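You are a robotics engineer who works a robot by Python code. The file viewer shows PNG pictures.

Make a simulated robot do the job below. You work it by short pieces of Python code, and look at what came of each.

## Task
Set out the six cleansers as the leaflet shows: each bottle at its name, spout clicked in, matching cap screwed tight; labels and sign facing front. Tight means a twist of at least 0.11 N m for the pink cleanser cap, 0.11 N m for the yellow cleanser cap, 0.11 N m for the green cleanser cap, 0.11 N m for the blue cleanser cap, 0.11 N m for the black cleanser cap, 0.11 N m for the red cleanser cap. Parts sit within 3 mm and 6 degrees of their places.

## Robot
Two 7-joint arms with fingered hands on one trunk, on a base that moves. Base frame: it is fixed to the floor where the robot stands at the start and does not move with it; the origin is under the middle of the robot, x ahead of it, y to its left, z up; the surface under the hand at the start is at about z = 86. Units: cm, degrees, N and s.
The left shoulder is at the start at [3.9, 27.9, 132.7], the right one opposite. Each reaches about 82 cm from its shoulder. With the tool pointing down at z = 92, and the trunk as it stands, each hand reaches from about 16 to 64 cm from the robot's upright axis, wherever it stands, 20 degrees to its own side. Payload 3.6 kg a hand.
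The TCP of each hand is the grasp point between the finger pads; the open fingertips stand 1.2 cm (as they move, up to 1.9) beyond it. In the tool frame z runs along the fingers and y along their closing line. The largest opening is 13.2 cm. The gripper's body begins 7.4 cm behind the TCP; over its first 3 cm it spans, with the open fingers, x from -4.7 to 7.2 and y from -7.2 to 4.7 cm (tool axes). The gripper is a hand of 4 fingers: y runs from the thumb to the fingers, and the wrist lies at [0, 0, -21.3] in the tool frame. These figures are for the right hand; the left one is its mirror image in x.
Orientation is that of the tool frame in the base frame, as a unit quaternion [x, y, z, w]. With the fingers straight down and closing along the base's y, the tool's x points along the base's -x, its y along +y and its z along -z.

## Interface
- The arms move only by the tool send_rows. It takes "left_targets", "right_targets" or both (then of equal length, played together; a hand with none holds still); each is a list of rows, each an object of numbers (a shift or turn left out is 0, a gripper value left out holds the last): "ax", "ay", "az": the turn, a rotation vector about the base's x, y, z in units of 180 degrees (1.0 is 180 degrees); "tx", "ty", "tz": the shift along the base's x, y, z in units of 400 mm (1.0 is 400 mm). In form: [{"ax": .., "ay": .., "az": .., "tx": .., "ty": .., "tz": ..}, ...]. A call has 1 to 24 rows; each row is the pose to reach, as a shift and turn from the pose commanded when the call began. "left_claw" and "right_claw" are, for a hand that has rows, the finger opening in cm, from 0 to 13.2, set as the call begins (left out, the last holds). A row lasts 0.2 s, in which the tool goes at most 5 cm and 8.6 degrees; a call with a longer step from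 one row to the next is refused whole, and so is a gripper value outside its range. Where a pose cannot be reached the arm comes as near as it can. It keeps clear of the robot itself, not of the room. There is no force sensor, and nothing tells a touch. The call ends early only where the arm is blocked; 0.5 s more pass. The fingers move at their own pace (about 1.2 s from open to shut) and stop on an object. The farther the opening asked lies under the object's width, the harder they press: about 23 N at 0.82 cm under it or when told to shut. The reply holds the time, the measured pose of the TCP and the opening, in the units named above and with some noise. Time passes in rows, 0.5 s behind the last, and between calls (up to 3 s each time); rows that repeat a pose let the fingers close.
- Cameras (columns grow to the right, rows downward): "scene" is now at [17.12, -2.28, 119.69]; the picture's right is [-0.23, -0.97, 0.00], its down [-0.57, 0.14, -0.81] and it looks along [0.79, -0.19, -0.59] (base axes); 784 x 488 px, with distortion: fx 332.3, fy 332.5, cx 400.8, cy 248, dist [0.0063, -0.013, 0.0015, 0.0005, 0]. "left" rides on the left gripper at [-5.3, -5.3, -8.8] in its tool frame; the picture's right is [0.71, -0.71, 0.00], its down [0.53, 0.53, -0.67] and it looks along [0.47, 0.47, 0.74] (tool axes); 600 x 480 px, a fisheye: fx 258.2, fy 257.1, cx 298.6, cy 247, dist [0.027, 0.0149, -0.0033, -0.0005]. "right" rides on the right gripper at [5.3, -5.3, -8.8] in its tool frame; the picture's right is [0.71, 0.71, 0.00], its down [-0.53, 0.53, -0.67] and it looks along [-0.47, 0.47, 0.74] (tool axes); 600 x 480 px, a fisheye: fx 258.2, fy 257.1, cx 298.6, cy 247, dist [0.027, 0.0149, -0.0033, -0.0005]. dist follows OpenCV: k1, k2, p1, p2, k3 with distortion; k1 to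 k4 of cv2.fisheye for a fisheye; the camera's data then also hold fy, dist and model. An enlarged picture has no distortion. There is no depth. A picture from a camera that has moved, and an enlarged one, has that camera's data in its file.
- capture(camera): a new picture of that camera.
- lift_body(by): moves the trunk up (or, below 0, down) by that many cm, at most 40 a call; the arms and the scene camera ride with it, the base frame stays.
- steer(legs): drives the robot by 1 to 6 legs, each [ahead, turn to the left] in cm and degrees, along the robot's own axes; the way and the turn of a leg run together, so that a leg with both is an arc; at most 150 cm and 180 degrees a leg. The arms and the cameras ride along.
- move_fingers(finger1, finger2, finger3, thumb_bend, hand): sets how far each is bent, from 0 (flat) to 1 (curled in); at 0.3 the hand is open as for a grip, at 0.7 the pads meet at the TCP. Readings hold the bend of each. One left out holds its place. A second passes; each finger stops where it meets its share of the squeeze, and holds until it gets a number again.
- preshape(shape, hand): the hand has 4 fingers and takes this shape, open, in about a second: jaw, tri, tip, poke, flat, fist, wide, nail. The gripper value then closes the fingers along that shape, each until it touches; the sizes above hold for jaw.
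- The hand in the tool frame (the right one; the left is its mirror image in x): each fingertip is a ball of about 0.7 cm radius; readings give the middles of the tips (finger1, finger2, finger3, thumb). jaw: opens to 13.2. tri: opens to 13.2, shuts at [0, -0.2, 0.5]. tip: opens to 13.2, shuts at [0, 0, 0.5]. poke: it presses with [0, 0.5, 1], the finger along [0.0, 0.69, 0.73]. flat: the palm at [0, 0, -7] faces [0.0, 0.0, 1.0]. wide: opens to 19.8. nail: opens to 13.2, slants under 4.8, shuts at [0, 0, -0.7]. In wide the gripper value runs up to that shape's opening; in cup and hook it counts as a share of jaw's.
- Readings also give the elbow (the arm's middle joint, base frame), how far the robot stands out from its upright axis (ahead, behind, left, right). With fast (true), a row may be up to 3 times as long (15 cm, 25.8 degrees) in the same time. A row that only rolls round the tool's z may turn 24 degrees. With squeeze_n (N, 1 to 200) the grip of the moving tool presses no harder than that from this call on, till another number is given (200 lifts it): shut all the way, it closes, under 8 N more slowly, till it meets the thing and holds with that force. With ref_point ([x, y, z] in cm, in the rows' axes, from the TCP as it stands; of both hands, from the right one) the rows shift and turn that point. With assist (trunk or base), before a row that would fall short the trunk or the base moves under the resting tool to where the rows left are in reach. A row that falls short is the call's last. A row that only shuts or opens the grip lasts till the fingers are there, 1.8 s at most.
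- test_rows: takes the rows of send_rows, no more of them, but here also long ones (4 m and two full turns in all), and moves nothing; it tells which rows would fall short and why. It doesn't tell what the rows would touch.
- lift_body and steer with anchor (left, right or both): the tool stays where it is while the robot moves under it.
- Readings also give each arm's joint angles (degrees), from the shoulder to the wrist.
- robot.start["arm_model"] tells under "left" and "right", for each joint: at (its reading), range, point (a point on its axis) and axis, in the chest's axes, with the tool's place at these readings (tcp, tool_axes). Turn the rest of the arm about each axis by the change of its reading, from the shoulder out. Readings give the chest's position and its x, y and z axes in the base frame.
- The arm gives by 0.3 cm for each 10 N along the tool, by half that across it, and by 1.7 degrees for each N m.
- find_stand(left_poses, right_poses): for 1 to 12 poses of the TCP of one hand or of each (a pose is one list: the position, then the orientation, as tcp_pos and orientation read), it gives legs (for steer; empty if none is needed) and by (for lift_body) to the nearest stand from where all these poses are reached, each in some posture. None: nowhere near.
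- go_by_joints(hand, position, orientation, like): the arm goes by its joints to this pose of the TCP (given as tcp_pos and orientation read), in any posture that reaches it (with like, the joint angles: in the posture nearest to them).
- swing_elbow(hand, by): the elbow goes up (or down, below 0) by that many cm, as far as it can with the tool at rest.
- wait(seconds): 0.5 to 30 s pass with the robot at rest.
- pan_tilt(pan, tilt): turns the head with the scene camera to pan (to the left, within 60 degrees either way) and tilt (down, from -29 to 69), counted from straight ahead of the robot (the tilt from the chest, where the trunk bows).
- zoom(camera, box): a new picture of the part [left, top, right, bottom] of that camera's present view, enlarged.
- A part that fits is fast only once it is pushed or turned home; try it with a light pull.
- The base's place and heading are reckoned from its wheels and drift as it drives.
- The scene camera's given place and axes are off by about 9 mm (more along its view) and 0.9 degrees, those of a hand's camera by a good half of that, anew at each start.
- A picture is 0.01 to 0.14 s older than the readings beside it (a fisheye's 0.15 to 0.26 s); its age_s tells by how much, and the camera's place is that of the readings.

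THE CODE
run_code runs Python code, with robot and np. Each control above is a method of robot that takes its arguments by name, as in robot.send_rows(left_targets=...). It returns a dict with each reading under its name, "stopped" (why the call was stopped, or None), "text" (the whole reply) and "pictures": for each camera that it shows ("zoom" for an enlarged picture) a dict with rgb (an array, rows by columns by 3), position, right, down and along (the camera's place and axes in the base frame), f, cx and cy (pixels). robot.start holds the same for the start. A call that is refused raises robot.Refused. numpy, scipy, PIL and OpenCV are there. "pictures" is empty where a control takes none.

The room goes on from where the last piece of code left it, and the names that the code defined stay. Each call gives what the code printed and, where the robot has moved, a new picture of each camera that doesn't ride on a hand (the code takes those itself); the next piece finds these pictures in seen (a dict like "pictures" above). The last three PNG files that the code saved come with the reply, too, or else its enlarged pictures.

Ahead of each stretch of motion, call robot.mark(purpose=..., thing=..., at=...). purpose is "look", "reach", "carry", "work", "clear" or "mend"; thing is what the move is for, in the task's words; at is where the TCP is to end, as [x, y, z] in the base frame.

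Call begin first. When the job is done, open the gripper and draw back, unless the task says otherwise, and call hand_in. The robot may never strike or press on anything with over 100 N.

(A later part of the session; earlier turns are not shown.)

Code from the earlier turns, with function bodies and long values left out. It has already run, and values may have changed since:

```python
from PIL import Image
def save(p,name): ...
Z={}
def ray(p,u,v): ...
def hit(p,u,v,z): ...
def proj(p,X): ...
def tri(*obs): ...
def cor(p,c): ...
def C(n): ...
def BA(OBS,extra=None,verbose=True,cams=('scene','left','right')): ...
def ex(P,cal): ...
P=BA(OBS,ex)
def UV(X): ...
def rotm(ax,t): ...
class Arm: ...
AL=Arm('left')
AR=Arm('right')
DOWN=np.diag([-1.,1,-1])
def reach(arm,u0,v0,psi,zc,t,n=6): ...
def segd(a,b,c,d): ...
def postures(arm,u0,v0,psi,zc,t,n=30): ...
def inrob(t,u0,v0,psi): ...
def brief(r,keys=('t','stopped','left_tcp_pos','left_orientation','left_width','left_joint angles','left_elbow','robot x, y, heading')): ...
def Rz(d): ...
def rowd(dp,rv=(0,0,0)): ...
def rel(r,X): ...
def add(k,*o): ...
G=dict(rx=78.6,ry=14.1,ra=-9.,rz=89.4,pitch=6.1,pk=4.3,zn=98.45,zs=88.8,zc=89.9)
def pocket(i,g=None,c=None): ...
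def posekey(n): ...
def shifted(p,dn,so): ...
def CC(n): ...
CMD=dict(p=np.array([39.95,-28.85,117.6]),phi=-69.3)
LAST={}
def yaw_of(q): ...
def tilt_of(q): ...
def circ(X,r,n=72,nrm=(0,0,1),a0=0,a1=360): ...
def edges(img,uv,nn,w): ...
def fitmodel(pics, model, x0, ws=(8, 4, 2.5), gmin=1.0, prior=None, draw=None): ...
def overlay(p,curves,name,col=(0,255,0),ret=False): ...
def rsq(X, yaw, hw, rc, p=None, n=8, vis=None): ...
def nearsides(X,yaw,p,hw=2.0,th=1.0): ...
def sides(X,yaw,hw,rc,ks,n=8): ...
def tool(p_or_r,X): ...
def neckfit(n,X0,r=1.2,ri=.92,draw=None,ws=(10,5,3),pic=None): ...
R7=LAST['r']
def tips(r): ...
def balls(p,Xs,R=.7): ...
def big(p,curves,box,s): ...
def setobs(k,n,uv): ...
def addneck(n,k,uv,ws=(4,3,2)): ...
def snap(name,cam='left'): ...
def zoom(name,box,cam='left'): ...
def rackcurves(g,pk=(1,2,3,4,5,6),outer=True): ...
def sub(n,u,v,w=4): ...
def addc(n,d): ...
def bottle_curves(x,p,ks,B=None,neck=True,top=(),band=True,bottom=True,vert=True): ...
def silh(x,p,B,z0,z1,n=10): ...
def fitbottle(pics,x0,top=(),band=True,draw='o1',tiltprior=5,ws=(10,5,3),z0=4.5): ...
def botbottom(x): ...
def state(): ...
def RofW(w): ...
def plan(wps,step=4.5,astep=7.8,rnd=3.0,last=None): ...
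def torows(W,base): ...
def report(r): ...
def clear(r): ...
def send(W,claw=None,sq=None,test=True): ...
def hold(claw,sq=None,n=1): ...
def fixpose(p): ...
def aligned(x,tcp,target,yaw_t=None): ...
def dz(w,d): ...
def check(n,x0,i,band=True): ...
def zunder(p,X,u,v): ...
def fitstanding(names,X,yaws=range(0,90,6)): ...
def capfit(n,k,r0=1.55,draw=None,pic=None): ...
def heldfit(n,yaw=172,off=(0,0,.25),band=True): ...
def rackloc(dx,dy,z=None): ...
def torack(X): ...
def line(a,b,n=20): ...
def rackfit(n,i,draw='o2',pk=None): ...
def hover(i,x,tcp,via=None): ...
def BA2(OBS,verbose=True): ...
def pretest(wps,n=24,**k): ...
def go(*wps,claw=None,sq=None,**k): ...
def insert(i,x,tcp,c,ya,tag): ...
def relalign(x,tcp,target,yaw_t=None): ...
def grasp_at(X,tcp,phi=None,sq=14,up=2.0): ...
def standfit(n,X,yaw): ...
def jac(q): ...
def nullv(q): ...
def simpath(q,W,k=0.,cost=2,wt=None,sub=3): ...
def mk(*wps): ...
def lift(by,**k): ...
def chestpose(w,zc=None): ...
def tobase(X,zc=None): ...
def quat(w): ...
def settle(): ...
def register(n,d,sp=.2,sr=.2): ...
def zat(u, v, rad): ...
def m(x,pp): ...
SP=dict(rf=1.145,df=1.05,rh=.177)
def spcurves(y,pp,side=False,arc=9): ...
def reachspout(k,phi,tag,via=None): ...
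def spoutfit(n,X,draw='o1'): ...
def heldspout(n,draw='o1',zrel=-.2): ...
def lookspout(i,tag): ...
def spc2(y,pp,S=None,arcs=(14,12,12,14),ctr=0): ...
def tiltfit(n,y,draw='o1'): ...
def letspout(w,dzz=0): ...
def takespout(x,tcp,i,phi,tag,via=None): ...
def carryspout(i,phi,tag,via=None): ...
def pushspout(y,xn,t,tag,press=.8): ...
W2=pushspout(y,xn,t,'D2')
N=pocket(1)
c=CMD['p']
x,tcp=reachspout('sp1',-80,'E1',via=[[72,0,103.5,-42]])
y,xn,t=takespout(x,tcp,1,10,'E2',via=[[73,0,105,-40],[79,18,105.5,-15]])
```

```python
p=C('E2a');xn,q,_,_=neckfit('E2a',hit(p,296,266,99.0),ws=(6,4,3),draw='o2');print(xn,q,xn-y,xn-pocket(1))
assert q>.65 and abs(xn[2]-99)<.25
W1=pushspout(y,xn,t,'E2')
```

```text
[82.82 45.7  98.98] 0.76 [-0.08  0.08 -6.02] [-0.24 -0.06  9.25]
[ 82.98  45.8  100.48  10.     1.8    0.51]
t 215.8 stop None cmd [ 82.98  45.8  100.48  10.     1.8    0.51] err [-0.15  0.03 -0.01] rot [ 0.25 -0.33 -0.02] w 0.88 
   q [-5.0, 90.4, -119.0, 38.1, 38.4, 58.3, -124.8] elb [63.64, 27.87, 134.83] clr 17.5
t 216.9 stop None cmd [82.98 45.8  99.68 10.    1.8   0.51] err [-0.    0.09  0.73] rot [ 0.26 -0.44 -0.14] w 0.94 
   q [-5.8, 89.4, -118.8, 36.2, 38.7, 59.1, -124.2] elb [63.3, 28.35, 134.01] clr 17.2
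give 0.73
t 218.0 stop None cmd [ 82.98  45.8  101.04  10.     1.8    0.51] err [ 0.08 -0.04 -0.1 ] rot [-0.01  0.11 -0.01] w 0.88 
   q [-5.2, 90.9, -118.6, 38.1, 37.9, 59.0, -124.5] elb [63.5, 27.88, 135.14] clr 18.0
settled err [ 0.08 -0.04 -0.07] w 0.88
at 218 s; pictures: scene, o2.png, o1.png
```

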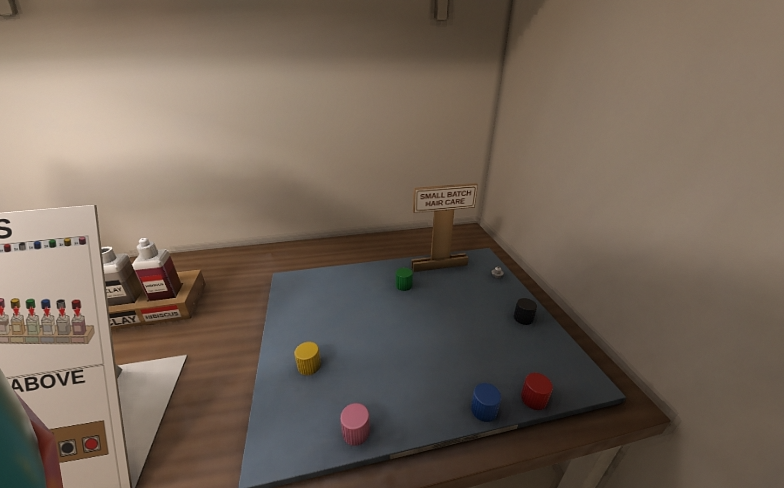

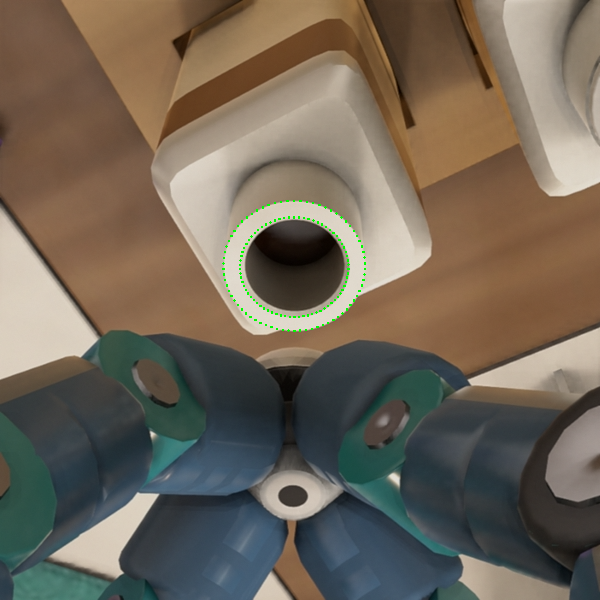

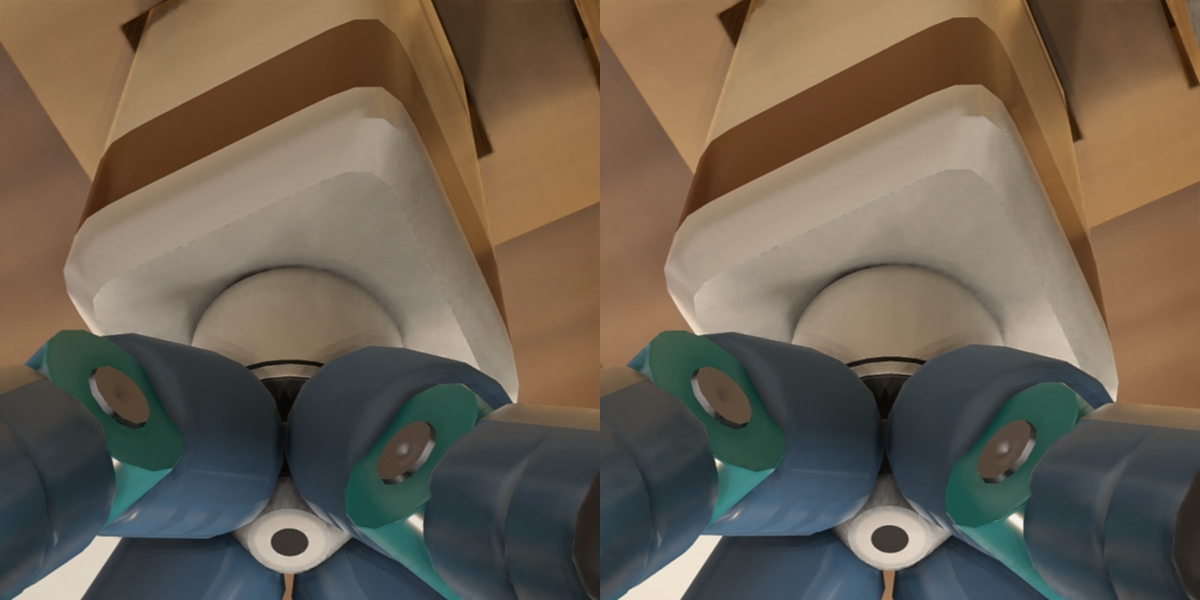

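```python
letspout(W1)
zoom('F0',[395,170,545,290],'scene')
def reach2(X,adv,turn,zc,n=4):
    h0=-69.6;c0=np.array([8.25,5.95])+5*np.array([np.cos(np.radians(h0)),np.sin(np.radians(h0))]);h=h0+turn
    c1=c0+adv*np.array([np.cos(np.radians(h0+turn/2)),np.sin(np.radians(h0+turn/2))]);ax=c1-5*np.array([np.cos(np.radians(h)),np.sin(np.radians(h))])
    p=Rz(-h).apply(np.array(X)-[ax[0],ax[1],zc]);best=(None,9e9)
    for q0 in([60,45,-75,50,-90,70,0],[30,110,-120,70,0,40,0],[0,95,-120,40,40,60,0]):
        q,e=AL.ik(p,DOWN,q0,True,80,mg=1)
        if e<best[1]-.01:best=(q,e)
    return (int(best[0][3]) if best[1]<.05 else -round(float(best[1]),1)),p,h
TT=dict(sp5=[64.8,-44.4,89.3],black=[53,-41.4,89.6],sign=[74.5,-34,107],p5=[79.5,21.2,99.5],p6=[78.6,15,99.5],slot=[85.6,29.7,107])
for adv,turn,zc in[(0,0,136.4),(0,0,128),(0,0,120),(0,0,112),(0,-10,128),(0,-14,131),(3,-10,131),(3,-10,136.4),(5,-12,136.4),(5,-8,131)]:
    print(adv,turn,zc,{k:reach2(X,adv,turn,zc)[0] for k,X in TT.items()})
```

```text
t 220.1 stop None cmd [ 82.98  45.8  100.44  10.     1.8    0.51] err [-0.  -0.   0.1] rot [ 0.22  0.01 -0.02] w 0.92 
   q [-5.6, 89.8, -118.4, 36.7, 38.0, 59.1, -124.0] elb [63.26, 28.2, 134.28] clr 17.4
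t 221.5 stop None cmd [ 82.98  45.8  100.44  10.     1.8    0.51] err [ 0.03 -0.11 -0.14] rot [-0.   -0.01 -0.02] w 3.35 
   q [-5.6, 89.6, -118.4, 36.5, 38.0, 59.2, -123.9] elb [63.43, 28.11, 134.4] clr 17.4
0 0 136.4 {'sp5': -7.5, 'black': -2.4, 'sign': -0.7, 'p5': 87, 'p6': 92, 'slot': 66}
0 0 128 {'sp5': -5.1, 'black': 32, 'sign': 15, 'p5': 94, 'p6': 98, 'slot': 69}
0 0 120 {'sp5': -4.0, 'black': 47, 'sign': -0.2, 'p5': 95, 'p6': 100, 'slot': 67}
0 0 112 {'sp5': -3.0, 'black': 53, 'sign': -1.6, 'p5': 93, 'p6': 98, 'slot': 59}
0 -10 128 {'sp5': -1.5, 'black': 61, 'sign': 55, 'p5': 95, 'p6': 101, 'slot': 68}
0 -14 131 {'sp5': -0.7, 'black': 64, 'sign': 62, 'p5': 92, 'p6': 99, 'slot': 63}
3 -10 131 {'sp5': 23, 'black': 68, 'sign': 66, 'p5': 92, 'p6': 100, 'slot': 66}
3 -10 136.4 {'sp5': -1.9, 'black': 57, 'sign': 63, 'p5': 88, 'p6': 95, 'slot': 64}
5 -12 136.4 {'sp5': 29, 'black': 68, 'sign': 73, 'p5': 86, 'p6': 94, 'slot': 62}
5 -8 131 {'sp5': 34, 'black': 71, 'sign': 70, 'p5': 92, 'p6': 100, 'slot': 65}
at 221 s; pictures: scene, F0.png
```

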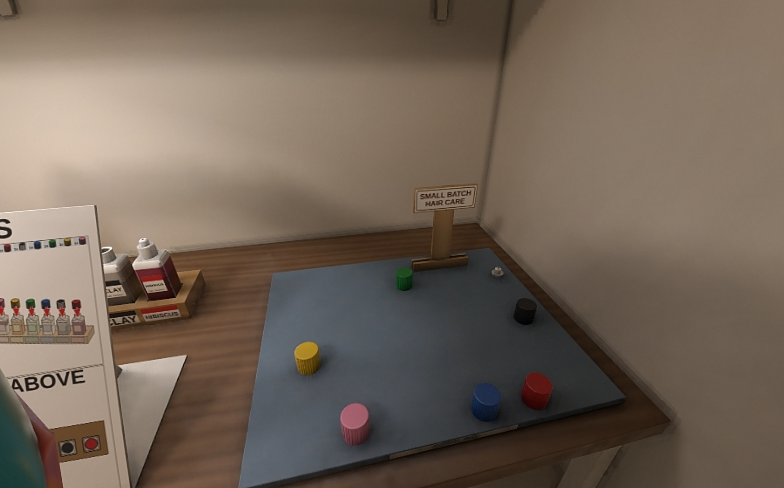

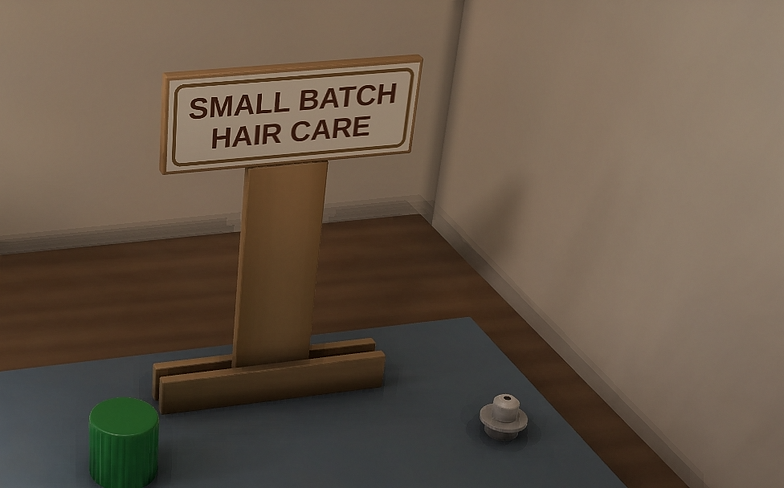

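```python
def equiv(w,adv=6,turn=-13):
    _,p,h=reach2(w[:3],adv,turn,0,) if False else (None,None,None)
    h0=-69.6;c0=np.array([8.25,5.95])+5*np.array([np.cos(np.radians(h0)),np.sin(np.radians(h0))]);h=h0+turn
    c1=c0+adv*np.array([np.cos(np.radians(h0+turn/2)),np.sin(np.radians(h0+turn/2))]);ax=c1-5*np.array([np.cos(np.radians(h)),np.sin(np.radians(h))])
    X=Rz(h0-h).apply(np.array(w[:3])-[ax[0],ax[1],0])+[8.25,5.95,0];return [*X,w[3]-turn]
c=CMD['p']
pre=[[c[0],c[1],104.3,10],[77.5,12,104.5,-30],equiv([60,-34,102,-125])];print(np.array(pre[-1]))
A=[equiv(w) for w in([64.5,-43.5,95.5,-135],[64.8,-44.4,89.2,-135])]
B=[equiv(w) for w in([64.8,-44.4,97,-135],[63,-30,102,-110],[75.5,3,105,-50],[79.5,21.2,105.3,-15],[79.5,21.2,99.4,-15])]
def longtest(wps): return robot.test_rows(left_targets=torows([np.r_[w,np.zeros(6-len(w))] for w in wps],state()))['text'].split('\n')[0][:300]
print(longtest(pre),'|',longtest(pre+A),'|',longtest(pre+A+B))
for i in(4,3):
    N=pocket(i);print(i,longtest(pre+A+B[:3]+[equiv([N[0],N[1],106,0]),equiv([N[0],N[1],99.5,0])]))
print('slot',longtest(pre+A+B[:3]+[equiv([85.6,29.7,112,-8]),equiv([85.6,29.7,106,-8])]))
```

```text
[  63.94  -16.5   102.   -112.  ]
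every row is in reach | every row is in reach | every row is in reach
4 every row is in reach
3 every row is in reach
slot every row is in reach
at 221 s; pictures: scene
```

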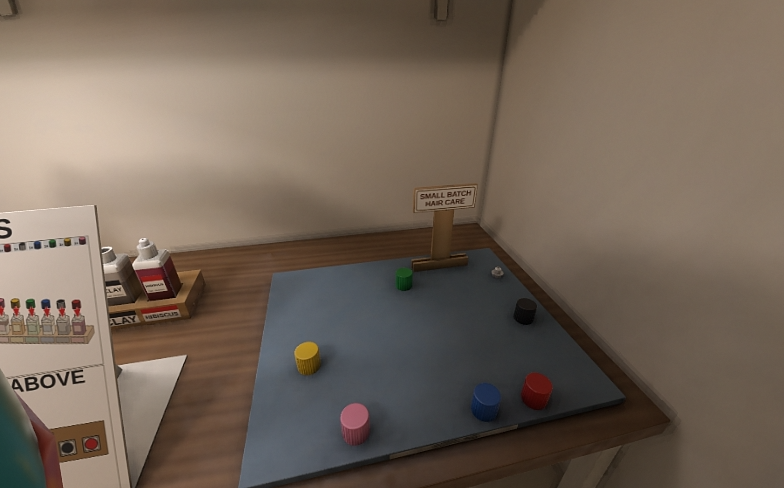

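```python
robot.mark(purpose='reach',thing='spout',at=[64.8,-44.4,89.4])
c=CMD['p'];path=[[c[0],c[1],104.3,10],[77.5,12,104.5,-35],[64,-16.5,102,-112]]
print(pretest(path));r=go(*path);print(r['robot x, y, heading'])
assert r['left_joint angles'][0]>10
def drive(legs):
    r0=LAST['r'];x0,y0,h0=r0['robot x, y, heading'];r=robot.steer(legs=legs);r=dict(r);st=r['stopped'];r=robot.wait(seconds=.5);x1,y1,h1=r['robot x, y, heading']
    CMD['p']=Rz(h1-h0).apply(CMD['p']-[x0,y0,0])+[x1,y1,0];CMD['phi']+=h1-h0;report(r);print(st,r['robot x, y, heading'],UV([x1,y1,0]),h1+9);return r
r=drive([[6,-13]])
snap('S20','scene');zoom('G1',[20,200,330,460],'scene');zoom('G2',[330,160,640,460],'scene')
```

```text
('every row is in reach', 20)
t 226.3 stop None cmd [  64.   -16.5  102.  -112.     0.     0. ] err [-0.09 -0.3  -0.22] rot [-0.19 -0.13 -0.02] w 3.36 
   q [44.9, 77.2, -64.1, 99.5, -98.9, 69.5, -100.0] elb [66.72, 10.17, 133.37] clr 20.6
[8.24, 5.85, -69.7]
t 229.4 stop None cmd [  64.15  -16.53  102.   -112.1     0.      0.  ] err [-0.15 -1.11 -0.22] rot [-0.19 -0.13 -0.65] w 3.36 
   q [44.8, 77.4, -64.1, 99.6, -98.8, 69.4, -100.0] elb [67.14, 9.53, 133.54] clr 21.1
Traceback (most recent call last):
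  File "code110", line 9, in <module>
    r=drive([[6,-13]])
  File "code110", line 8, in drive
    CMD['p']=Rz(h1-h0).apply(CMD['p']-[x0,y0,0])+[x1,y1,0];CMD['phi']+=h1-h0;report(r);print(st,r['robot x, y, heading'],UV([x1,y1,0]),h1+9);return r
                                                                                                                         ~~^^^^^^^^^^^
  File "code11", line 7, in UV
    def UV(X): X=np.array(X,float);return np.array([X[0]*np.cos(a)-X[1]*np.sin(a),X[0]*np.sin(a)+X[1]*np.cos(a),X[2]])
                                          ~~~~~~~~^^^^^^^^^^^^^^^^^^^^^^^^^^^^^^^^^^^^^^^^^^^^^^^^^^^^^^^^^^^^^^^^^^^^
ValueError: setting an array element with a sequence. The requested array has an inhomogeneous shape after 1 dimensions. The detected shape was (3,) + inhomogeneous part.
at 229 s; pictures: scene
```

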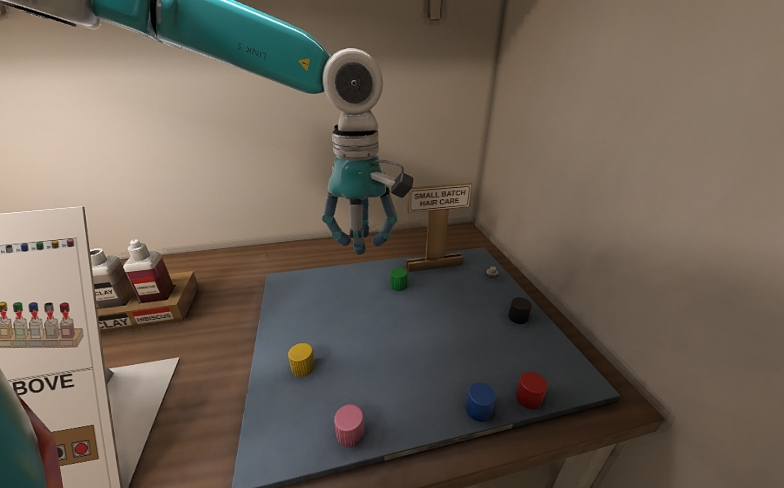

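```python
def UV(X):
    a=np.radians(9.0);X=np.array(X,float);return np.array([X[0]*np.cos(a)-X[1]*np.sin(a),X[0]*np.sin(a)+X[1]*np.cos(a),X[2]])
import sys,traceback
tb=getattr(sys,'last_traceback',None);print(tb)
print(LAST['r']['text'])
snap('R20','right');zoom('G3',[260,0,480,190],'right');snap('L20')
```

```text
None
t: 229.4
left_tcp_pos: [64.0, -17.64, 101.78]
left_orientation: [0.833, 0.554, 0.0, 0.002]
left_width: 3.36
left_shape: jaw
left_bend: [0.61, 0.6, 0.6, 0.6]
left_fingertips: [[-2.18, -0.01, 0.47], [-0.02, 2.31, 0.52], [2.28, 0.03, 0.48], [0.03, -2.36, 0.5]]
left_joint angles: [44.8, 77.4, -64.1, 99.6, -98.8, 69.4, -100.0]
left_elbow: [67.14, 9.53, 133.54]
right_tcp_pos: [12.28, -21.16, 116.89]
right_orientation: [0.574, 0.819, 0.0, 0.0]
right_width: 13.2
right_shape: jaw
right_bend: [0.3, 0.3, 0.3, 0.3]
right_fingertips: [[7.17, -0.02, 0.47], [-0.07, 7.21, 0.54], [-7.18, -0.03, 0.53], [-0.01, -7.31, 0.52]]
right_joint angles: [85.8, 32.5, -73.3, 127.6, 90.0, -88.8, 21.7]
right_elbow: [-11.54, -38.18, 138.65]
trunk travel left (down, up): [-64.3, 3.3]
robot x, y, heading: [8.43, 5.92, -69.8]
stands out: [46.1, 25.7, 62.8, 39.5]
chest position: [8.35, 5.99, 136.53]
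chest axes: [[0.3423, -0.9396, -0.0009], [0.9396, 0.3423, -0.0003], [0.0006, -0.0007, 1.0]]
head pan, tilt: [48.0, 30.0]
at 229 s; pictures: R20.png, G3.png, L20.png
```

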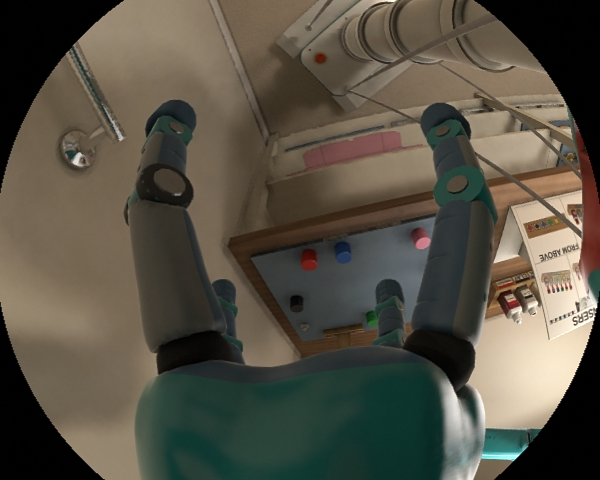

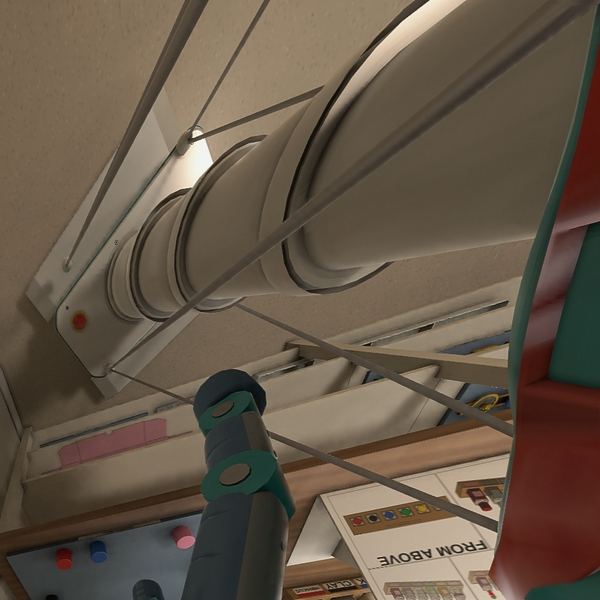

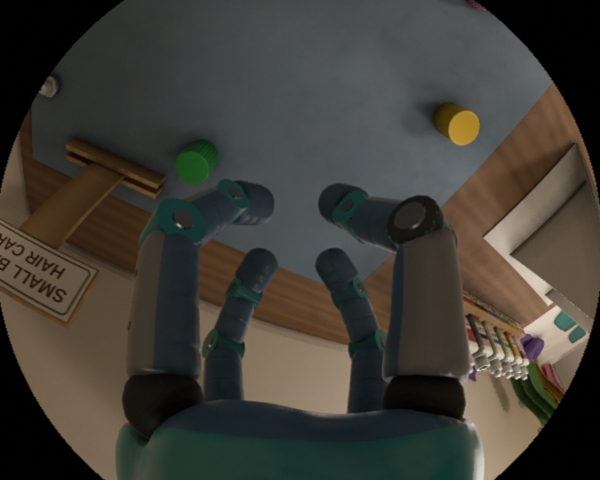

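```python
print(R7['t'],R7['right_joint angles'],R7['right_elbow']);print(r['t'],r['right_joint angles'],r['right_elbow'],r['right_tcp_pos'])
print('elbow UV',UV(LAST['r']['right_elbow']))
# wall from the towel rail's foot and the room corner
print('rail foot',UV(tri((C('R5'),48,166),(C('R20'),79,149))[0]))
for n,uv in[('S0',(548,110)),('S5',(499,120)),('F0',(452,100)),('a2',(336,40))]:
    o,d=ray(CC(n),*uv);o=UV(o);d=UV(d);print(n,o+d*(98-o[0])/d[0])
midR=AR.rg.mean(1);hrR=(AR.rg[:,1]-AR.rg[:,0])/2
def relax(p,Rt,q):
    q,e=AR.ik(p,Rt,q)
    for i in range(300):
        x,R,pts,axs=AR.fk(q);J=np.r_[np.cross(axs,x-pts).T,axs.T];n=np.linalg.svd(J)[2][-1];q=q-n*(n@(q-midR))*.05;q,e=AR.ik(p,Rt,q,it=3)
    return q,e,AR.fk(q)[2][3]
q=np.array(LAST['r']['right_joint angles']);x,Rt,pts,_=AR.fk(q);print(x,pts[3])
for X in([27,-5.3,-19.5],[15,-30,-45],[8,-33,-60],[8,-36,-70],[0,-36,-65],[18,-22,-50]):
    print(X,*relax(np.array(X,float),Rt,q))
```

```text
24.9 [134.9, 28.2, -117.4, 127.4, 119.1, -37.2, 6.6] [-5.2, -26.94, 155.5]
226.3 [85.8, 32.5, -73.3, 127.6, 90.0, -88.8, 21.7] [-10.65, -38.11, 138.83] [12.36, -20.85, 116.57]
elbow UV [ -5.43 -39.52 138.65]
rail foot [  7.29 -42.09 103.43]
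S0 [ 98.   -41.51  99.55]
S5 [ 98.   -43.87 107.1 ]
F0 [ 98.   -42.88  93.77]
a2 [ 98.   -43.84  90.95]
[ 26.71  -5.6  -19.64] [ 34.7  -33.43   2.24]
[27, -5.3, -19.5] [ 79.2   29.58 -66.86 126.52  87.27 -96.88  21.01] 0.009888255967718593 [ 34.58 -33.06  -1.54]
[15, -30, -45] [  8.83  67.46 -68.18 137.72  29.65 -75.15 -14.96] 0.0038499341304696925 [  6.65 -55.91 -13.87]
[8, -33, -60] [ -5.99  56.74 -70.63 108.92  13.29 -53.31 -20.49] 0.0068732547329736085 [ -0.05 -52.83 -19.22]
[8, -36, -70] [ -4.01  45.49 -71.68  79.55  16.17 -35.74 -27.37] 0.008303024689878771 [  0.66 -48.57 -23.69]
[0, -36, -65] [-16.81  53.3  -68.73  95.66   2.38 -40.09 -19.28] 0.0013365626824294401 [ -5.43 -51.39 -19.8 ]
[18, -22, -50] [ 14.97  47.68 -72.82 123.82  27.18 -81.16 -12.76] 0.003884399245093865 [ 10.56 -49.09 -21.72]
at 229 s; pictures: none, as the robot has not moved
```

```python
robot.mark(purpose='mend',thing='right elbow clear of the wall',at=[12.3,-21.1,116.9])
r=robot.swing_elbow(hand='right',by=24);LAST['r']=r
print(r['stopped'],r['t'],r['right_joint angles'],'elbow UV',UV(r['right_elbow']),r['right_tcp_pos'],r['robot x, y, heading'],r['left_tcp_pos'],r['left_orientation'])
```

```text
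stopped (right hand): the arm was blocked; the commanded pose is now the measured one 230.2 [86.5, 32.7, -74.3, 127.7, 89.9, -87.7, 21.9] elbow UV [ -4.93 -39.48 139.17] [12.24, -20.99, 116.51] [8.43, 5.92, -69.8] [64.01, -17.58, 101.73] [0.833, 0.554, -0.001, 0.002]
at 230 s; pictures: scene
```

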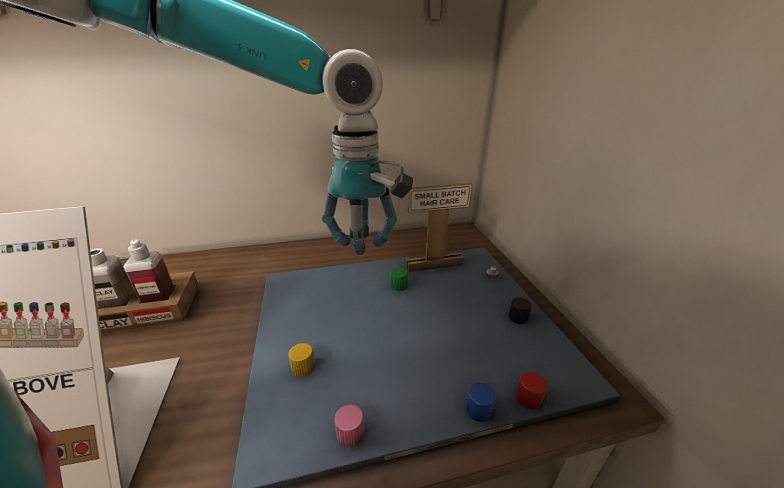

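```python
d=Rz(-69.8).apply([-1.0,7.5,0])
rows=[rowd(d*s) for s in(.15,.45,.8,1)];print(robot.test_rows(right_targets=rows)['text'][:200])
r=robot.send_rows(right_targets=rows);LAST['r']=r
print(r['stopped'],r['t'],r['right_joint angles'],'elbow UV',UV(r['right_elbow']),r['right_tcp_pos'],r['robot x, y, heading'],r['left_tcp_pos'])
if not r['stopped']:
    r=robot.swing_elbow(hand='right',by=22);LAST['r']=r
    print(r['stopped'],r['t'],r['right_joint angles'],'elbow UV',UV(r['right_elbow']),r['right_tcp_pos'],r['robot x, y, heading'],r['left_tcp_pos'],r['stands out'])
```

```text
every row is in reach
right fingertips at the last pose, as now bent (base frame): [[16.5, -10.8, 116.1], [25.7, -15.1, 116.1], [21.4, -24.3, 116.0], [12.1, -20.1, 116.1]]
None 231.4 [90.5, 18.6, -74.5, 116.2, 90.3, -88.1, 24.9] elbow UV [  2.14 -36.03 139.25] [18.92, -17.54, 116.6] [8.43, 5.92, -69.8] [63.99, -17.67, 101.73]
None 233.2 [140.9, 13.3, -116.1, 115.9, 135.7, -33.8, 0.1] elbow UV [  4.85 -21.21 160.64] [19.0, -17.49, 116.71] [8.44, 5.91, -69.8] [64.0, -17.64, 101.74] [46.1, 26.0, 62.8, 34.7]
at 233 s; pictures: scene
```

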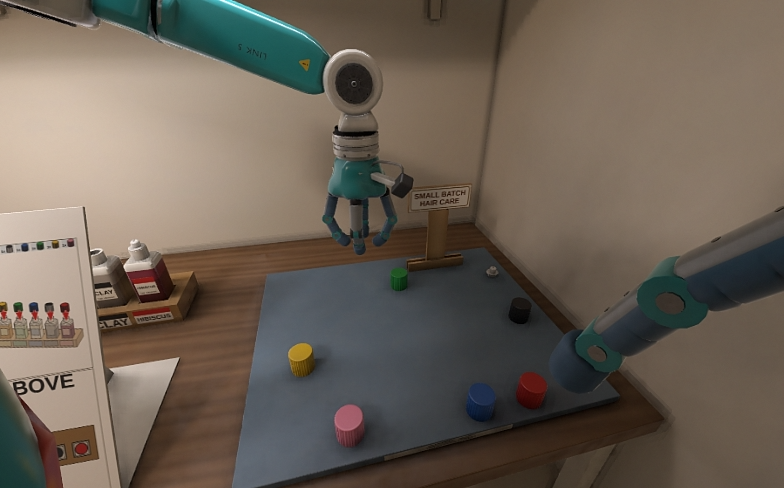

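```python
def drive(legs):
    r=robot.steer(legs=legs);print('steer:',r['stopped'],r['robot x, y, heading']);st=r['stopped'];r2=robot.wait(seconds=.5)
    CMD['p']=.5*(np.array(r['left_tcp_pos'])+r2['left_tcp_pos']);yw=yaw_of(r2['left_orientation']);CMD['phi']+=(yw-CMD['phi']+180)%360-180;report(r2)
    x1,y1,h1=r2['robot x, y, heading'];print('axis UV',UV([x1,y1,0]),h1+9,'right elbow UV',UV(r2['right_elbow']));assert not st;return r2
robot.mark(purpose='reach',thing='spout',at=[64.8,-44.4,89.4])
r=drive([[6,-13]]);CUR=6
snap('S21','scene');snap('L21')
```

```text
steer: None [10.4, 0.28, -82.7]
t 235.5 stop None cmd [  59.37  -35.05  101.78 -125.49    0.      0.  ] err [-0.02 -0.11  0.04] rot [-0.2 -0.1  0. ] w 3.36 
   q [44.8, 77.3, -64.1, 99.4, -98.9, 69.4, -100.1] elb [68.03, -9.55, 133.78] clr 30.9
axis UV [10.37  1.88  0.  ] -73.4 right elbow UV [  1.56 -25.59 160.7 ]
at 236 s; pictures: scene, S21.png, L21.png
```

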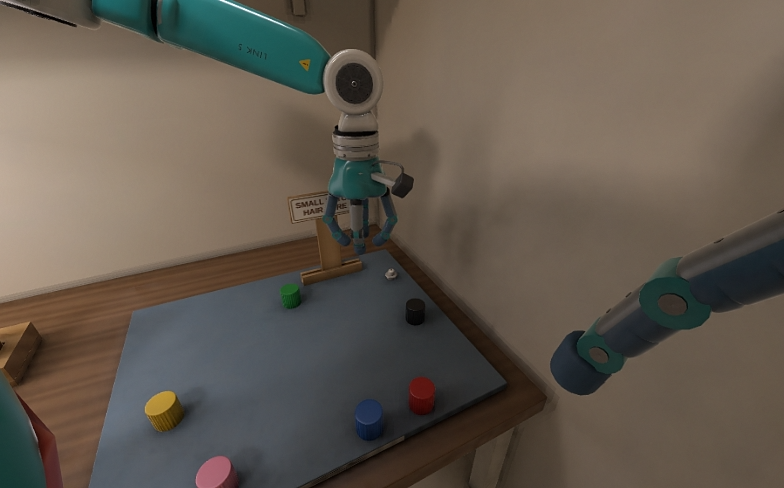

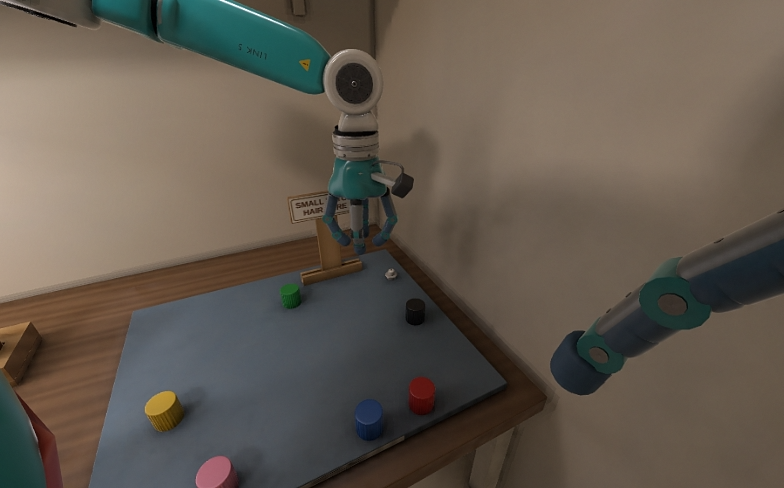

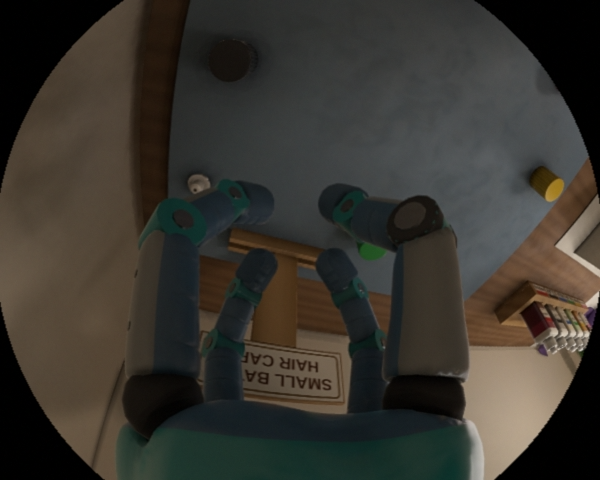

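```python
zoom('H1',[170,30,280,210]);zoom('H2',[490,150,590,370]);zoom('H3',[190,215,360,410]);zoom('H4',[130,260,450,488],'scene')
for n in['H1','H2','H4']:
    print(n,{k:proj(C(n),P[k]).round() for k in['redcap','blue','pink','yellow','sp5','black','green','rackTFR','rackTBR','leafback'] if (np.abs(proj(C(n),P[k])-[380,300])<380).all()})
import os;os.remove('H3.png')
```

```text
H1 {'sp5': array([274., 544.]), 'black': array([326., 170.])}
H2 {'blue': array([505., -27.]), 'pink': array([615., 120.]), 'yellow': array([501., 254.]), 'sp5': array([239., 266.]), 'black': array([252., 174.]), 'green': array([341., 301.]), 'rackTFR': array([475., 334.]), 'rackTBR': array([438., 353.]), 'leafback': array([497., 298.])}
H4 {'redcap': array([678., 270.]), 'blue': array([565., 320.]), 'pink': array([237., 448.]), 'yellow': array([124., 301.]), 'sp5': array([612.,  21.]), 'black': array([665.,  94.]), 'green': array([397.,  61.])}
at 236 s; pictures: H1.png, H2.png, H4.png
```

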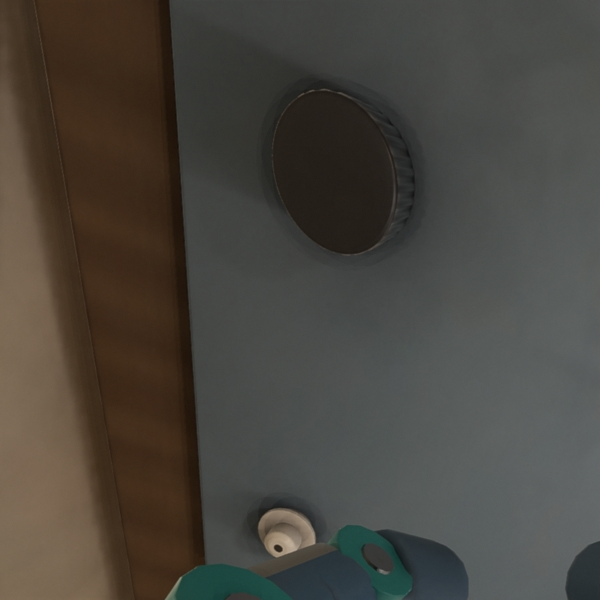

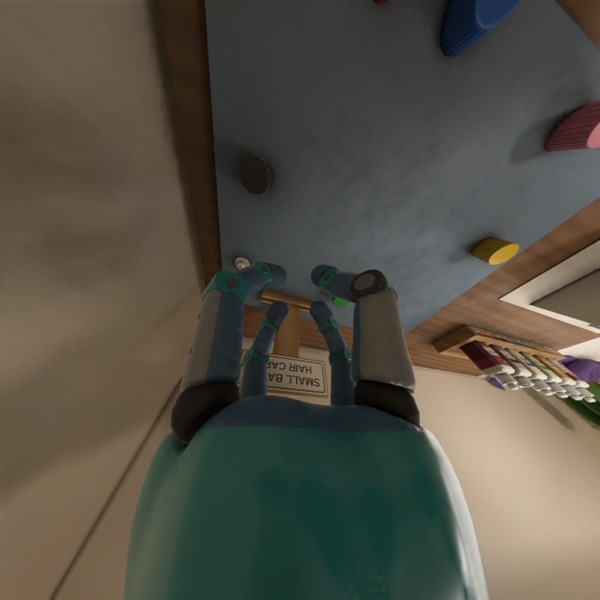

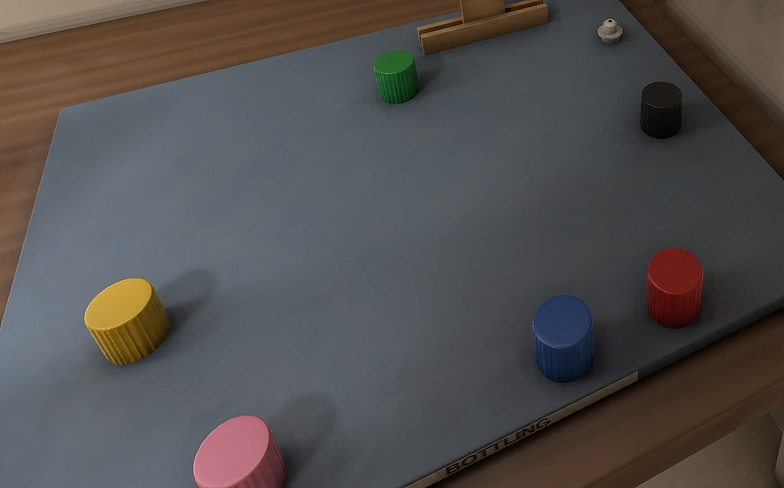

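```python
M=hit(C('H1'),278,548,G['zs']);print(M);P['sp5']=M
path=[[M[0]-1,M[1]+2,96,-134],[M[0],M[1],92.5,-135]]
print(pretest(path+[[M[0],M[1],89.2,-135]]))
r=go(*path,claw=3.2);settle();zoom('I1',[250,135,350,235]);SP['df']=1.05;x,tcp=spoutfit('I1',M);SP['df']=1.1;snap('L22')
```

```text
[ 65.01 -44.36  89.23]
('every row is in reach', 6)
t 237.2 stop None cmd [  65.01  -44.36   92.5  -135.      0.      0.  ] err [ 0.06  0.01 -0.06] rot [-0.34  0.23  0.18] w 3.36 
   q [49.1, 52.6, -65.8, 50.1, -95.9, 65.3, -137.1] elb [61.34, -17.86, 126.02] clr 32.6
settled err [ 0.13 -0.15  0.07] w 3.36
spout [ 65.05 -44.43  89.34] 0.77 d [-0.24  0.14 -3.18]
at 238 s; pictures: scene, I1.png, o1.png, L22.png
```

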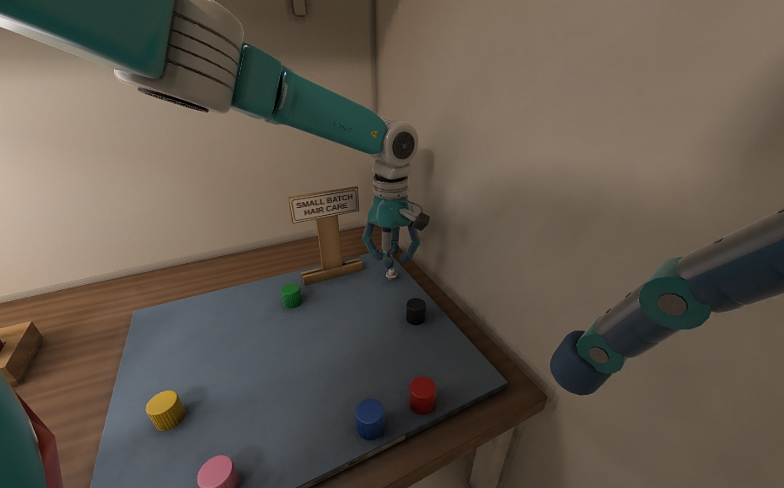

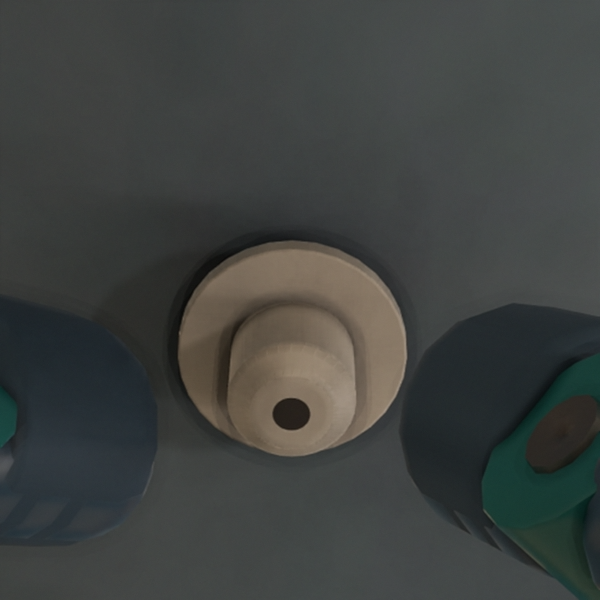

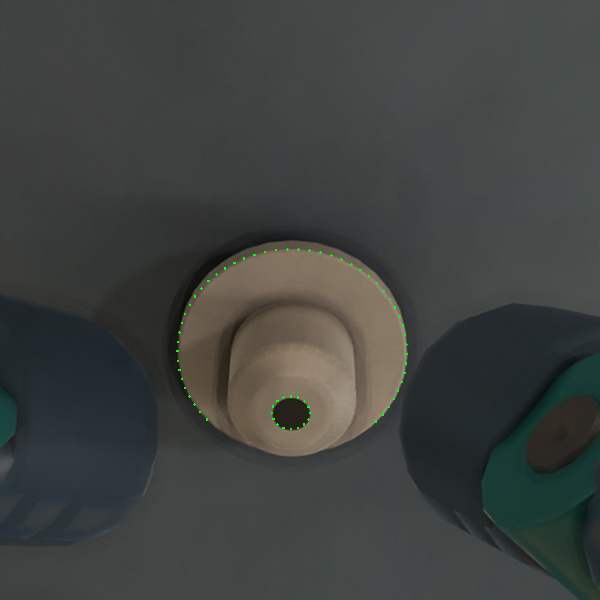

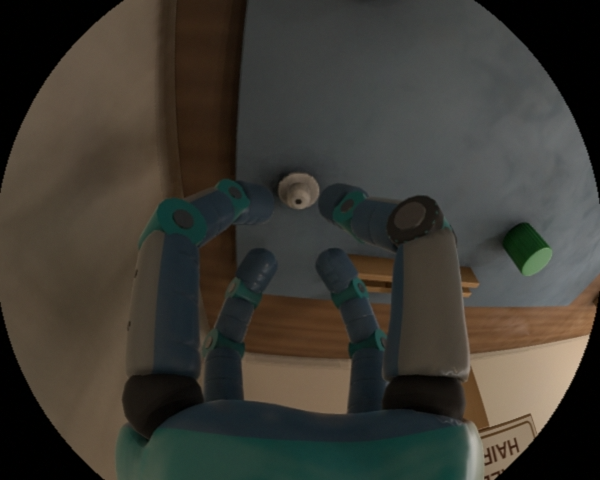

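```python
def lookspout(i,tag):
    zoom(tag+'a',[245,120,355,270]);zoom(tag+'b',[265,190,335,260]);y,tcp=heldspout(tag+'b');p=C(tag+'a');best=None
    for dx in(0,.25,-.25):
      for dy in(0,.25,-.25):
        xn,q,_,_=neckfit(tag+'a',pocket(i)+[dx,dy,9.25],ws=(10,5,3))
        if abs(xn[2]-99)<.35 and (best is None or q>best[1]): best=(xn,q)
    xn,q,_,_=neckfit(tag+'a',best[0],ws=(4,3),draw='o2');print('neck',xn,q,'neck-spout',xn-y);return y,xn
r=grasp_at(np.array([x[0],x[1],x[2]*.5+G['zs']*.5+.13]),tcp,sq=8,up=1.5);assert .3<r['left_width']<1.1
y,xn,t=carryspout(5,-15,'I2',via=[[62,-32,101,-122],[75.5,3,105,-55]])
```

```text
t 238.4 stop None cmd [  64.91  -44.32   89.4  -135.      0.      0.  ] err [ 0.15 -0.06 -0.16] rot [-0.34  0.23  0.28] w 3.36 
   q [48.3, 47.3, -66.0, 41.3, -95.5, 62.5, -141.4] elb [59.42, -19.06, 124.04] clr 33.0
t 239.9 stop None cmd [  64.91  -44.32   89.4  -135.      0.      0.  ] err [ 0.01 -0.16  0.1 ] rot [-0.47 -0.07  0.39] w 0.94 
   q [48.4, 47.5, -66.0, 41.7, -95.6, 62.6, -141.2] elb [59.13, -19.31, 124.03] clr 33.3
[[-1.12, 0.02, 0.66], [0.05, 1.42, 0.53], [1.43, 0.0, 0.63], [-0.04, -1.1, 0.45]]
t 244.6 stop None cmd [ 79.5   21.19 105.3  -15.     0.     0.  ] err [0.12 0.08 0.14] rot [ 0.33 -0.16 -0.06] w 0.81 
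   q [40.2, 123.1, -145.9, 88.8, 18.3, 31.7, -145.2] elb [65.59, 10.33, 149.81] clr 21.9
settled err [ 0.11 -0.17  0.19] w 0.88
held spout [ 79.33  21.42 104.91] 0.91 rel [-0.3   0.43 -0.49]
neck [79.26 21.26 99.09] 0.71 neck-spout [-0.07 -0.16 -5.82]
tilt (array([-0.39, -1.35]), 0.65)
at 245 s; pictures: scene, I2b.png, o2.png, o1.png
```

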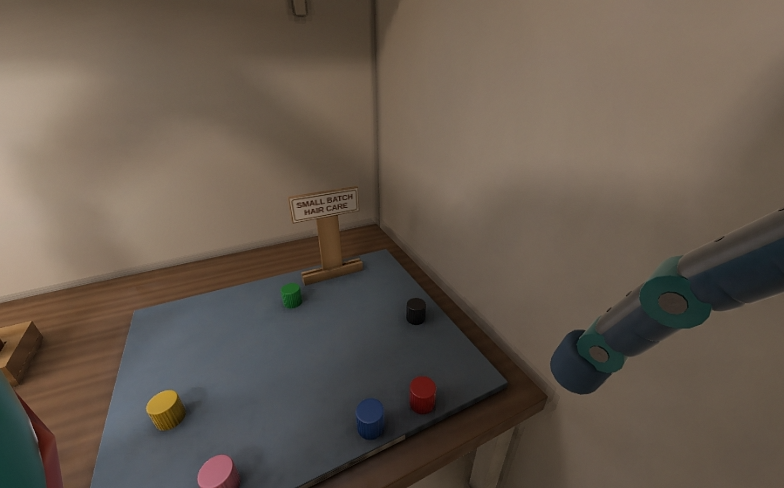

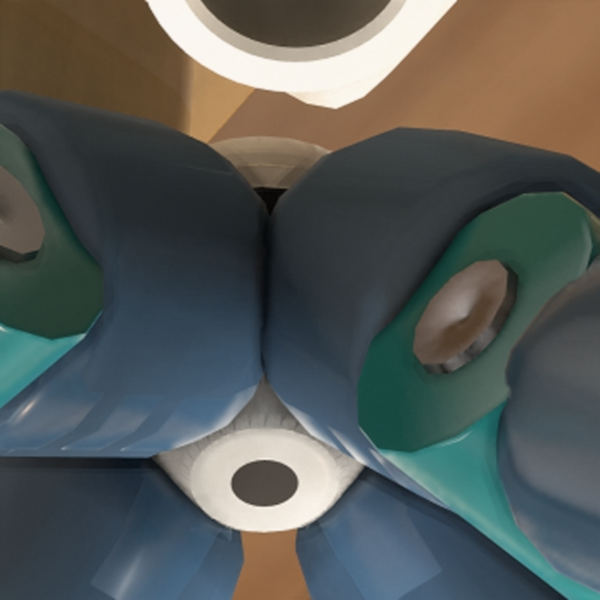

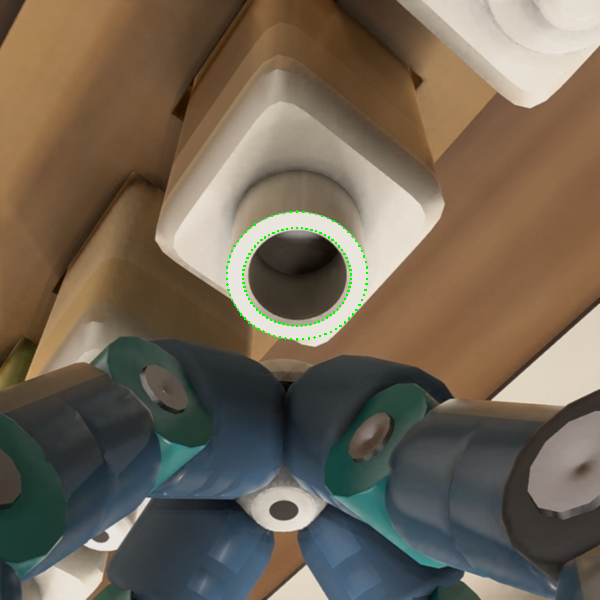

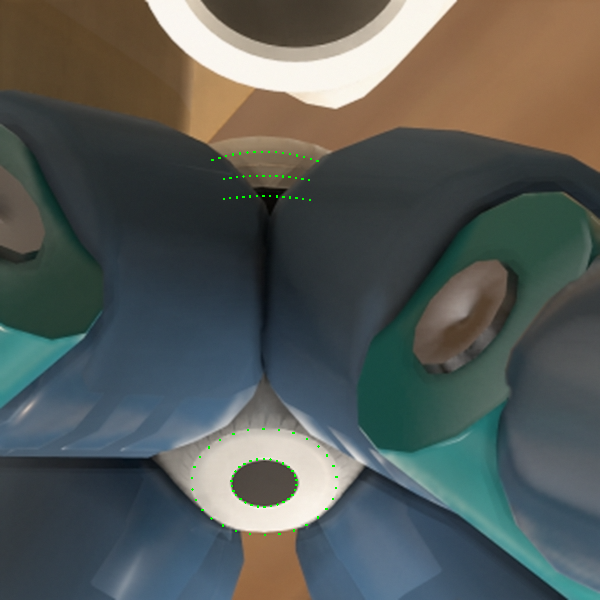

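```python
def fullspout(n,y,draw='o1'):
    p=C(n);uv=proj(p,y);best=[];b=np.arctan2(*(p['position']-y)[1::-1]);ax=np.array([np.cos(b),np.sin(b)]);ay=np.array([-ax[1],ax[0]])
    for a1 in(-4,0,4):
      for a2 in(-9,-6,-3,0,3,6,9):
        s,i=fitmodel([p],lambda s,pp:spc2(s,pp,arcs=(12,9,4,0)),np.r_[hit(p,*uv,p['tcp'][2]-.25),ax*a1+ay*a2],ws=(6,4,2.5),gmin=.5,prior=[9,9,.05,9,9]);best.append((i,s))
    best.sort(key=lambda b:-b[0]);[print(i,s,s[:3]-p['tcp']) for i,s in best[:4]];s=best[0][1];overlay(p,spc2(s,p,arcs=(12,9,4,0)),draw);return s[:3],s[3:]
y,t=fullspout('I2b',y)
```

```text
0.79 [ 79.43  21.25 105.13  -2.1   -2.97] [-0.21  0.26 -0.27]
0.79 [ 79.43  21.25 105.13  -2.12  -2.96] [-0.21  0.26 -0.27]
0.79 [ 79.43  21.25 105.13  -2.1   -2.98] [-0.21  0.26 -0.27]
0.79 [ 79.43  21.25 105.13  -2.17  -2.83] [-0.21  0.26 -0.27]
at 245 s; pictures: o1.png
```

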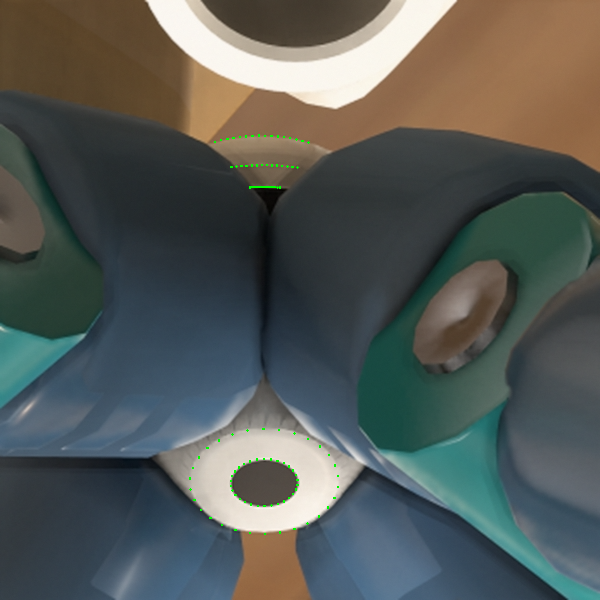

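```python
W5=pushspout(y,xn,t,'I2')
```

```text
[ 79.38  21.14 100.47 -15.     2.1    2.97]
t 246.9 stop None cmd [ 79.38  21.14 100.47 -15.     2.1    2.97] err [-0.06  0.09  0.11] rot [ 0.1  -0.26 -0.18] w 0.81 
   q [31.7, 108.7, -147.8, 84.0, 39.7, 35.1, -156.9] elb [68.64, 6.16, 144.46] clr 19.8
t 247.8 stop None cmd [ 79.38  21.14  99.67 -15.     2.1    2.97] err [-0.01  0.2   0.72] rot [ 0.3  -0.52  0.04] w 0.89 
   q [30.7, 107.5, -147.8, 83.2, 41.7, 35.6, -157.8] elb [68.59, 6.01, 143.83] clr 19.6
give 0.72
t 248.9 stop None cmd [ 79.38  21.14 101.03 -15.     2.1    2.97] err [-0.09  0.03 -0.14] rot [-0.01 -0.24 -0.18] w 0.84 
   q [32.0, 109.7, -147.1, 84.4, 37.5, 34.6, -155.4] elb [68.4, 6.75, 144.69] clr 19.9
settled err [-0.09  0.02 -0.14] w 0.78
at 249 s; pictures: scene, o1.png
```

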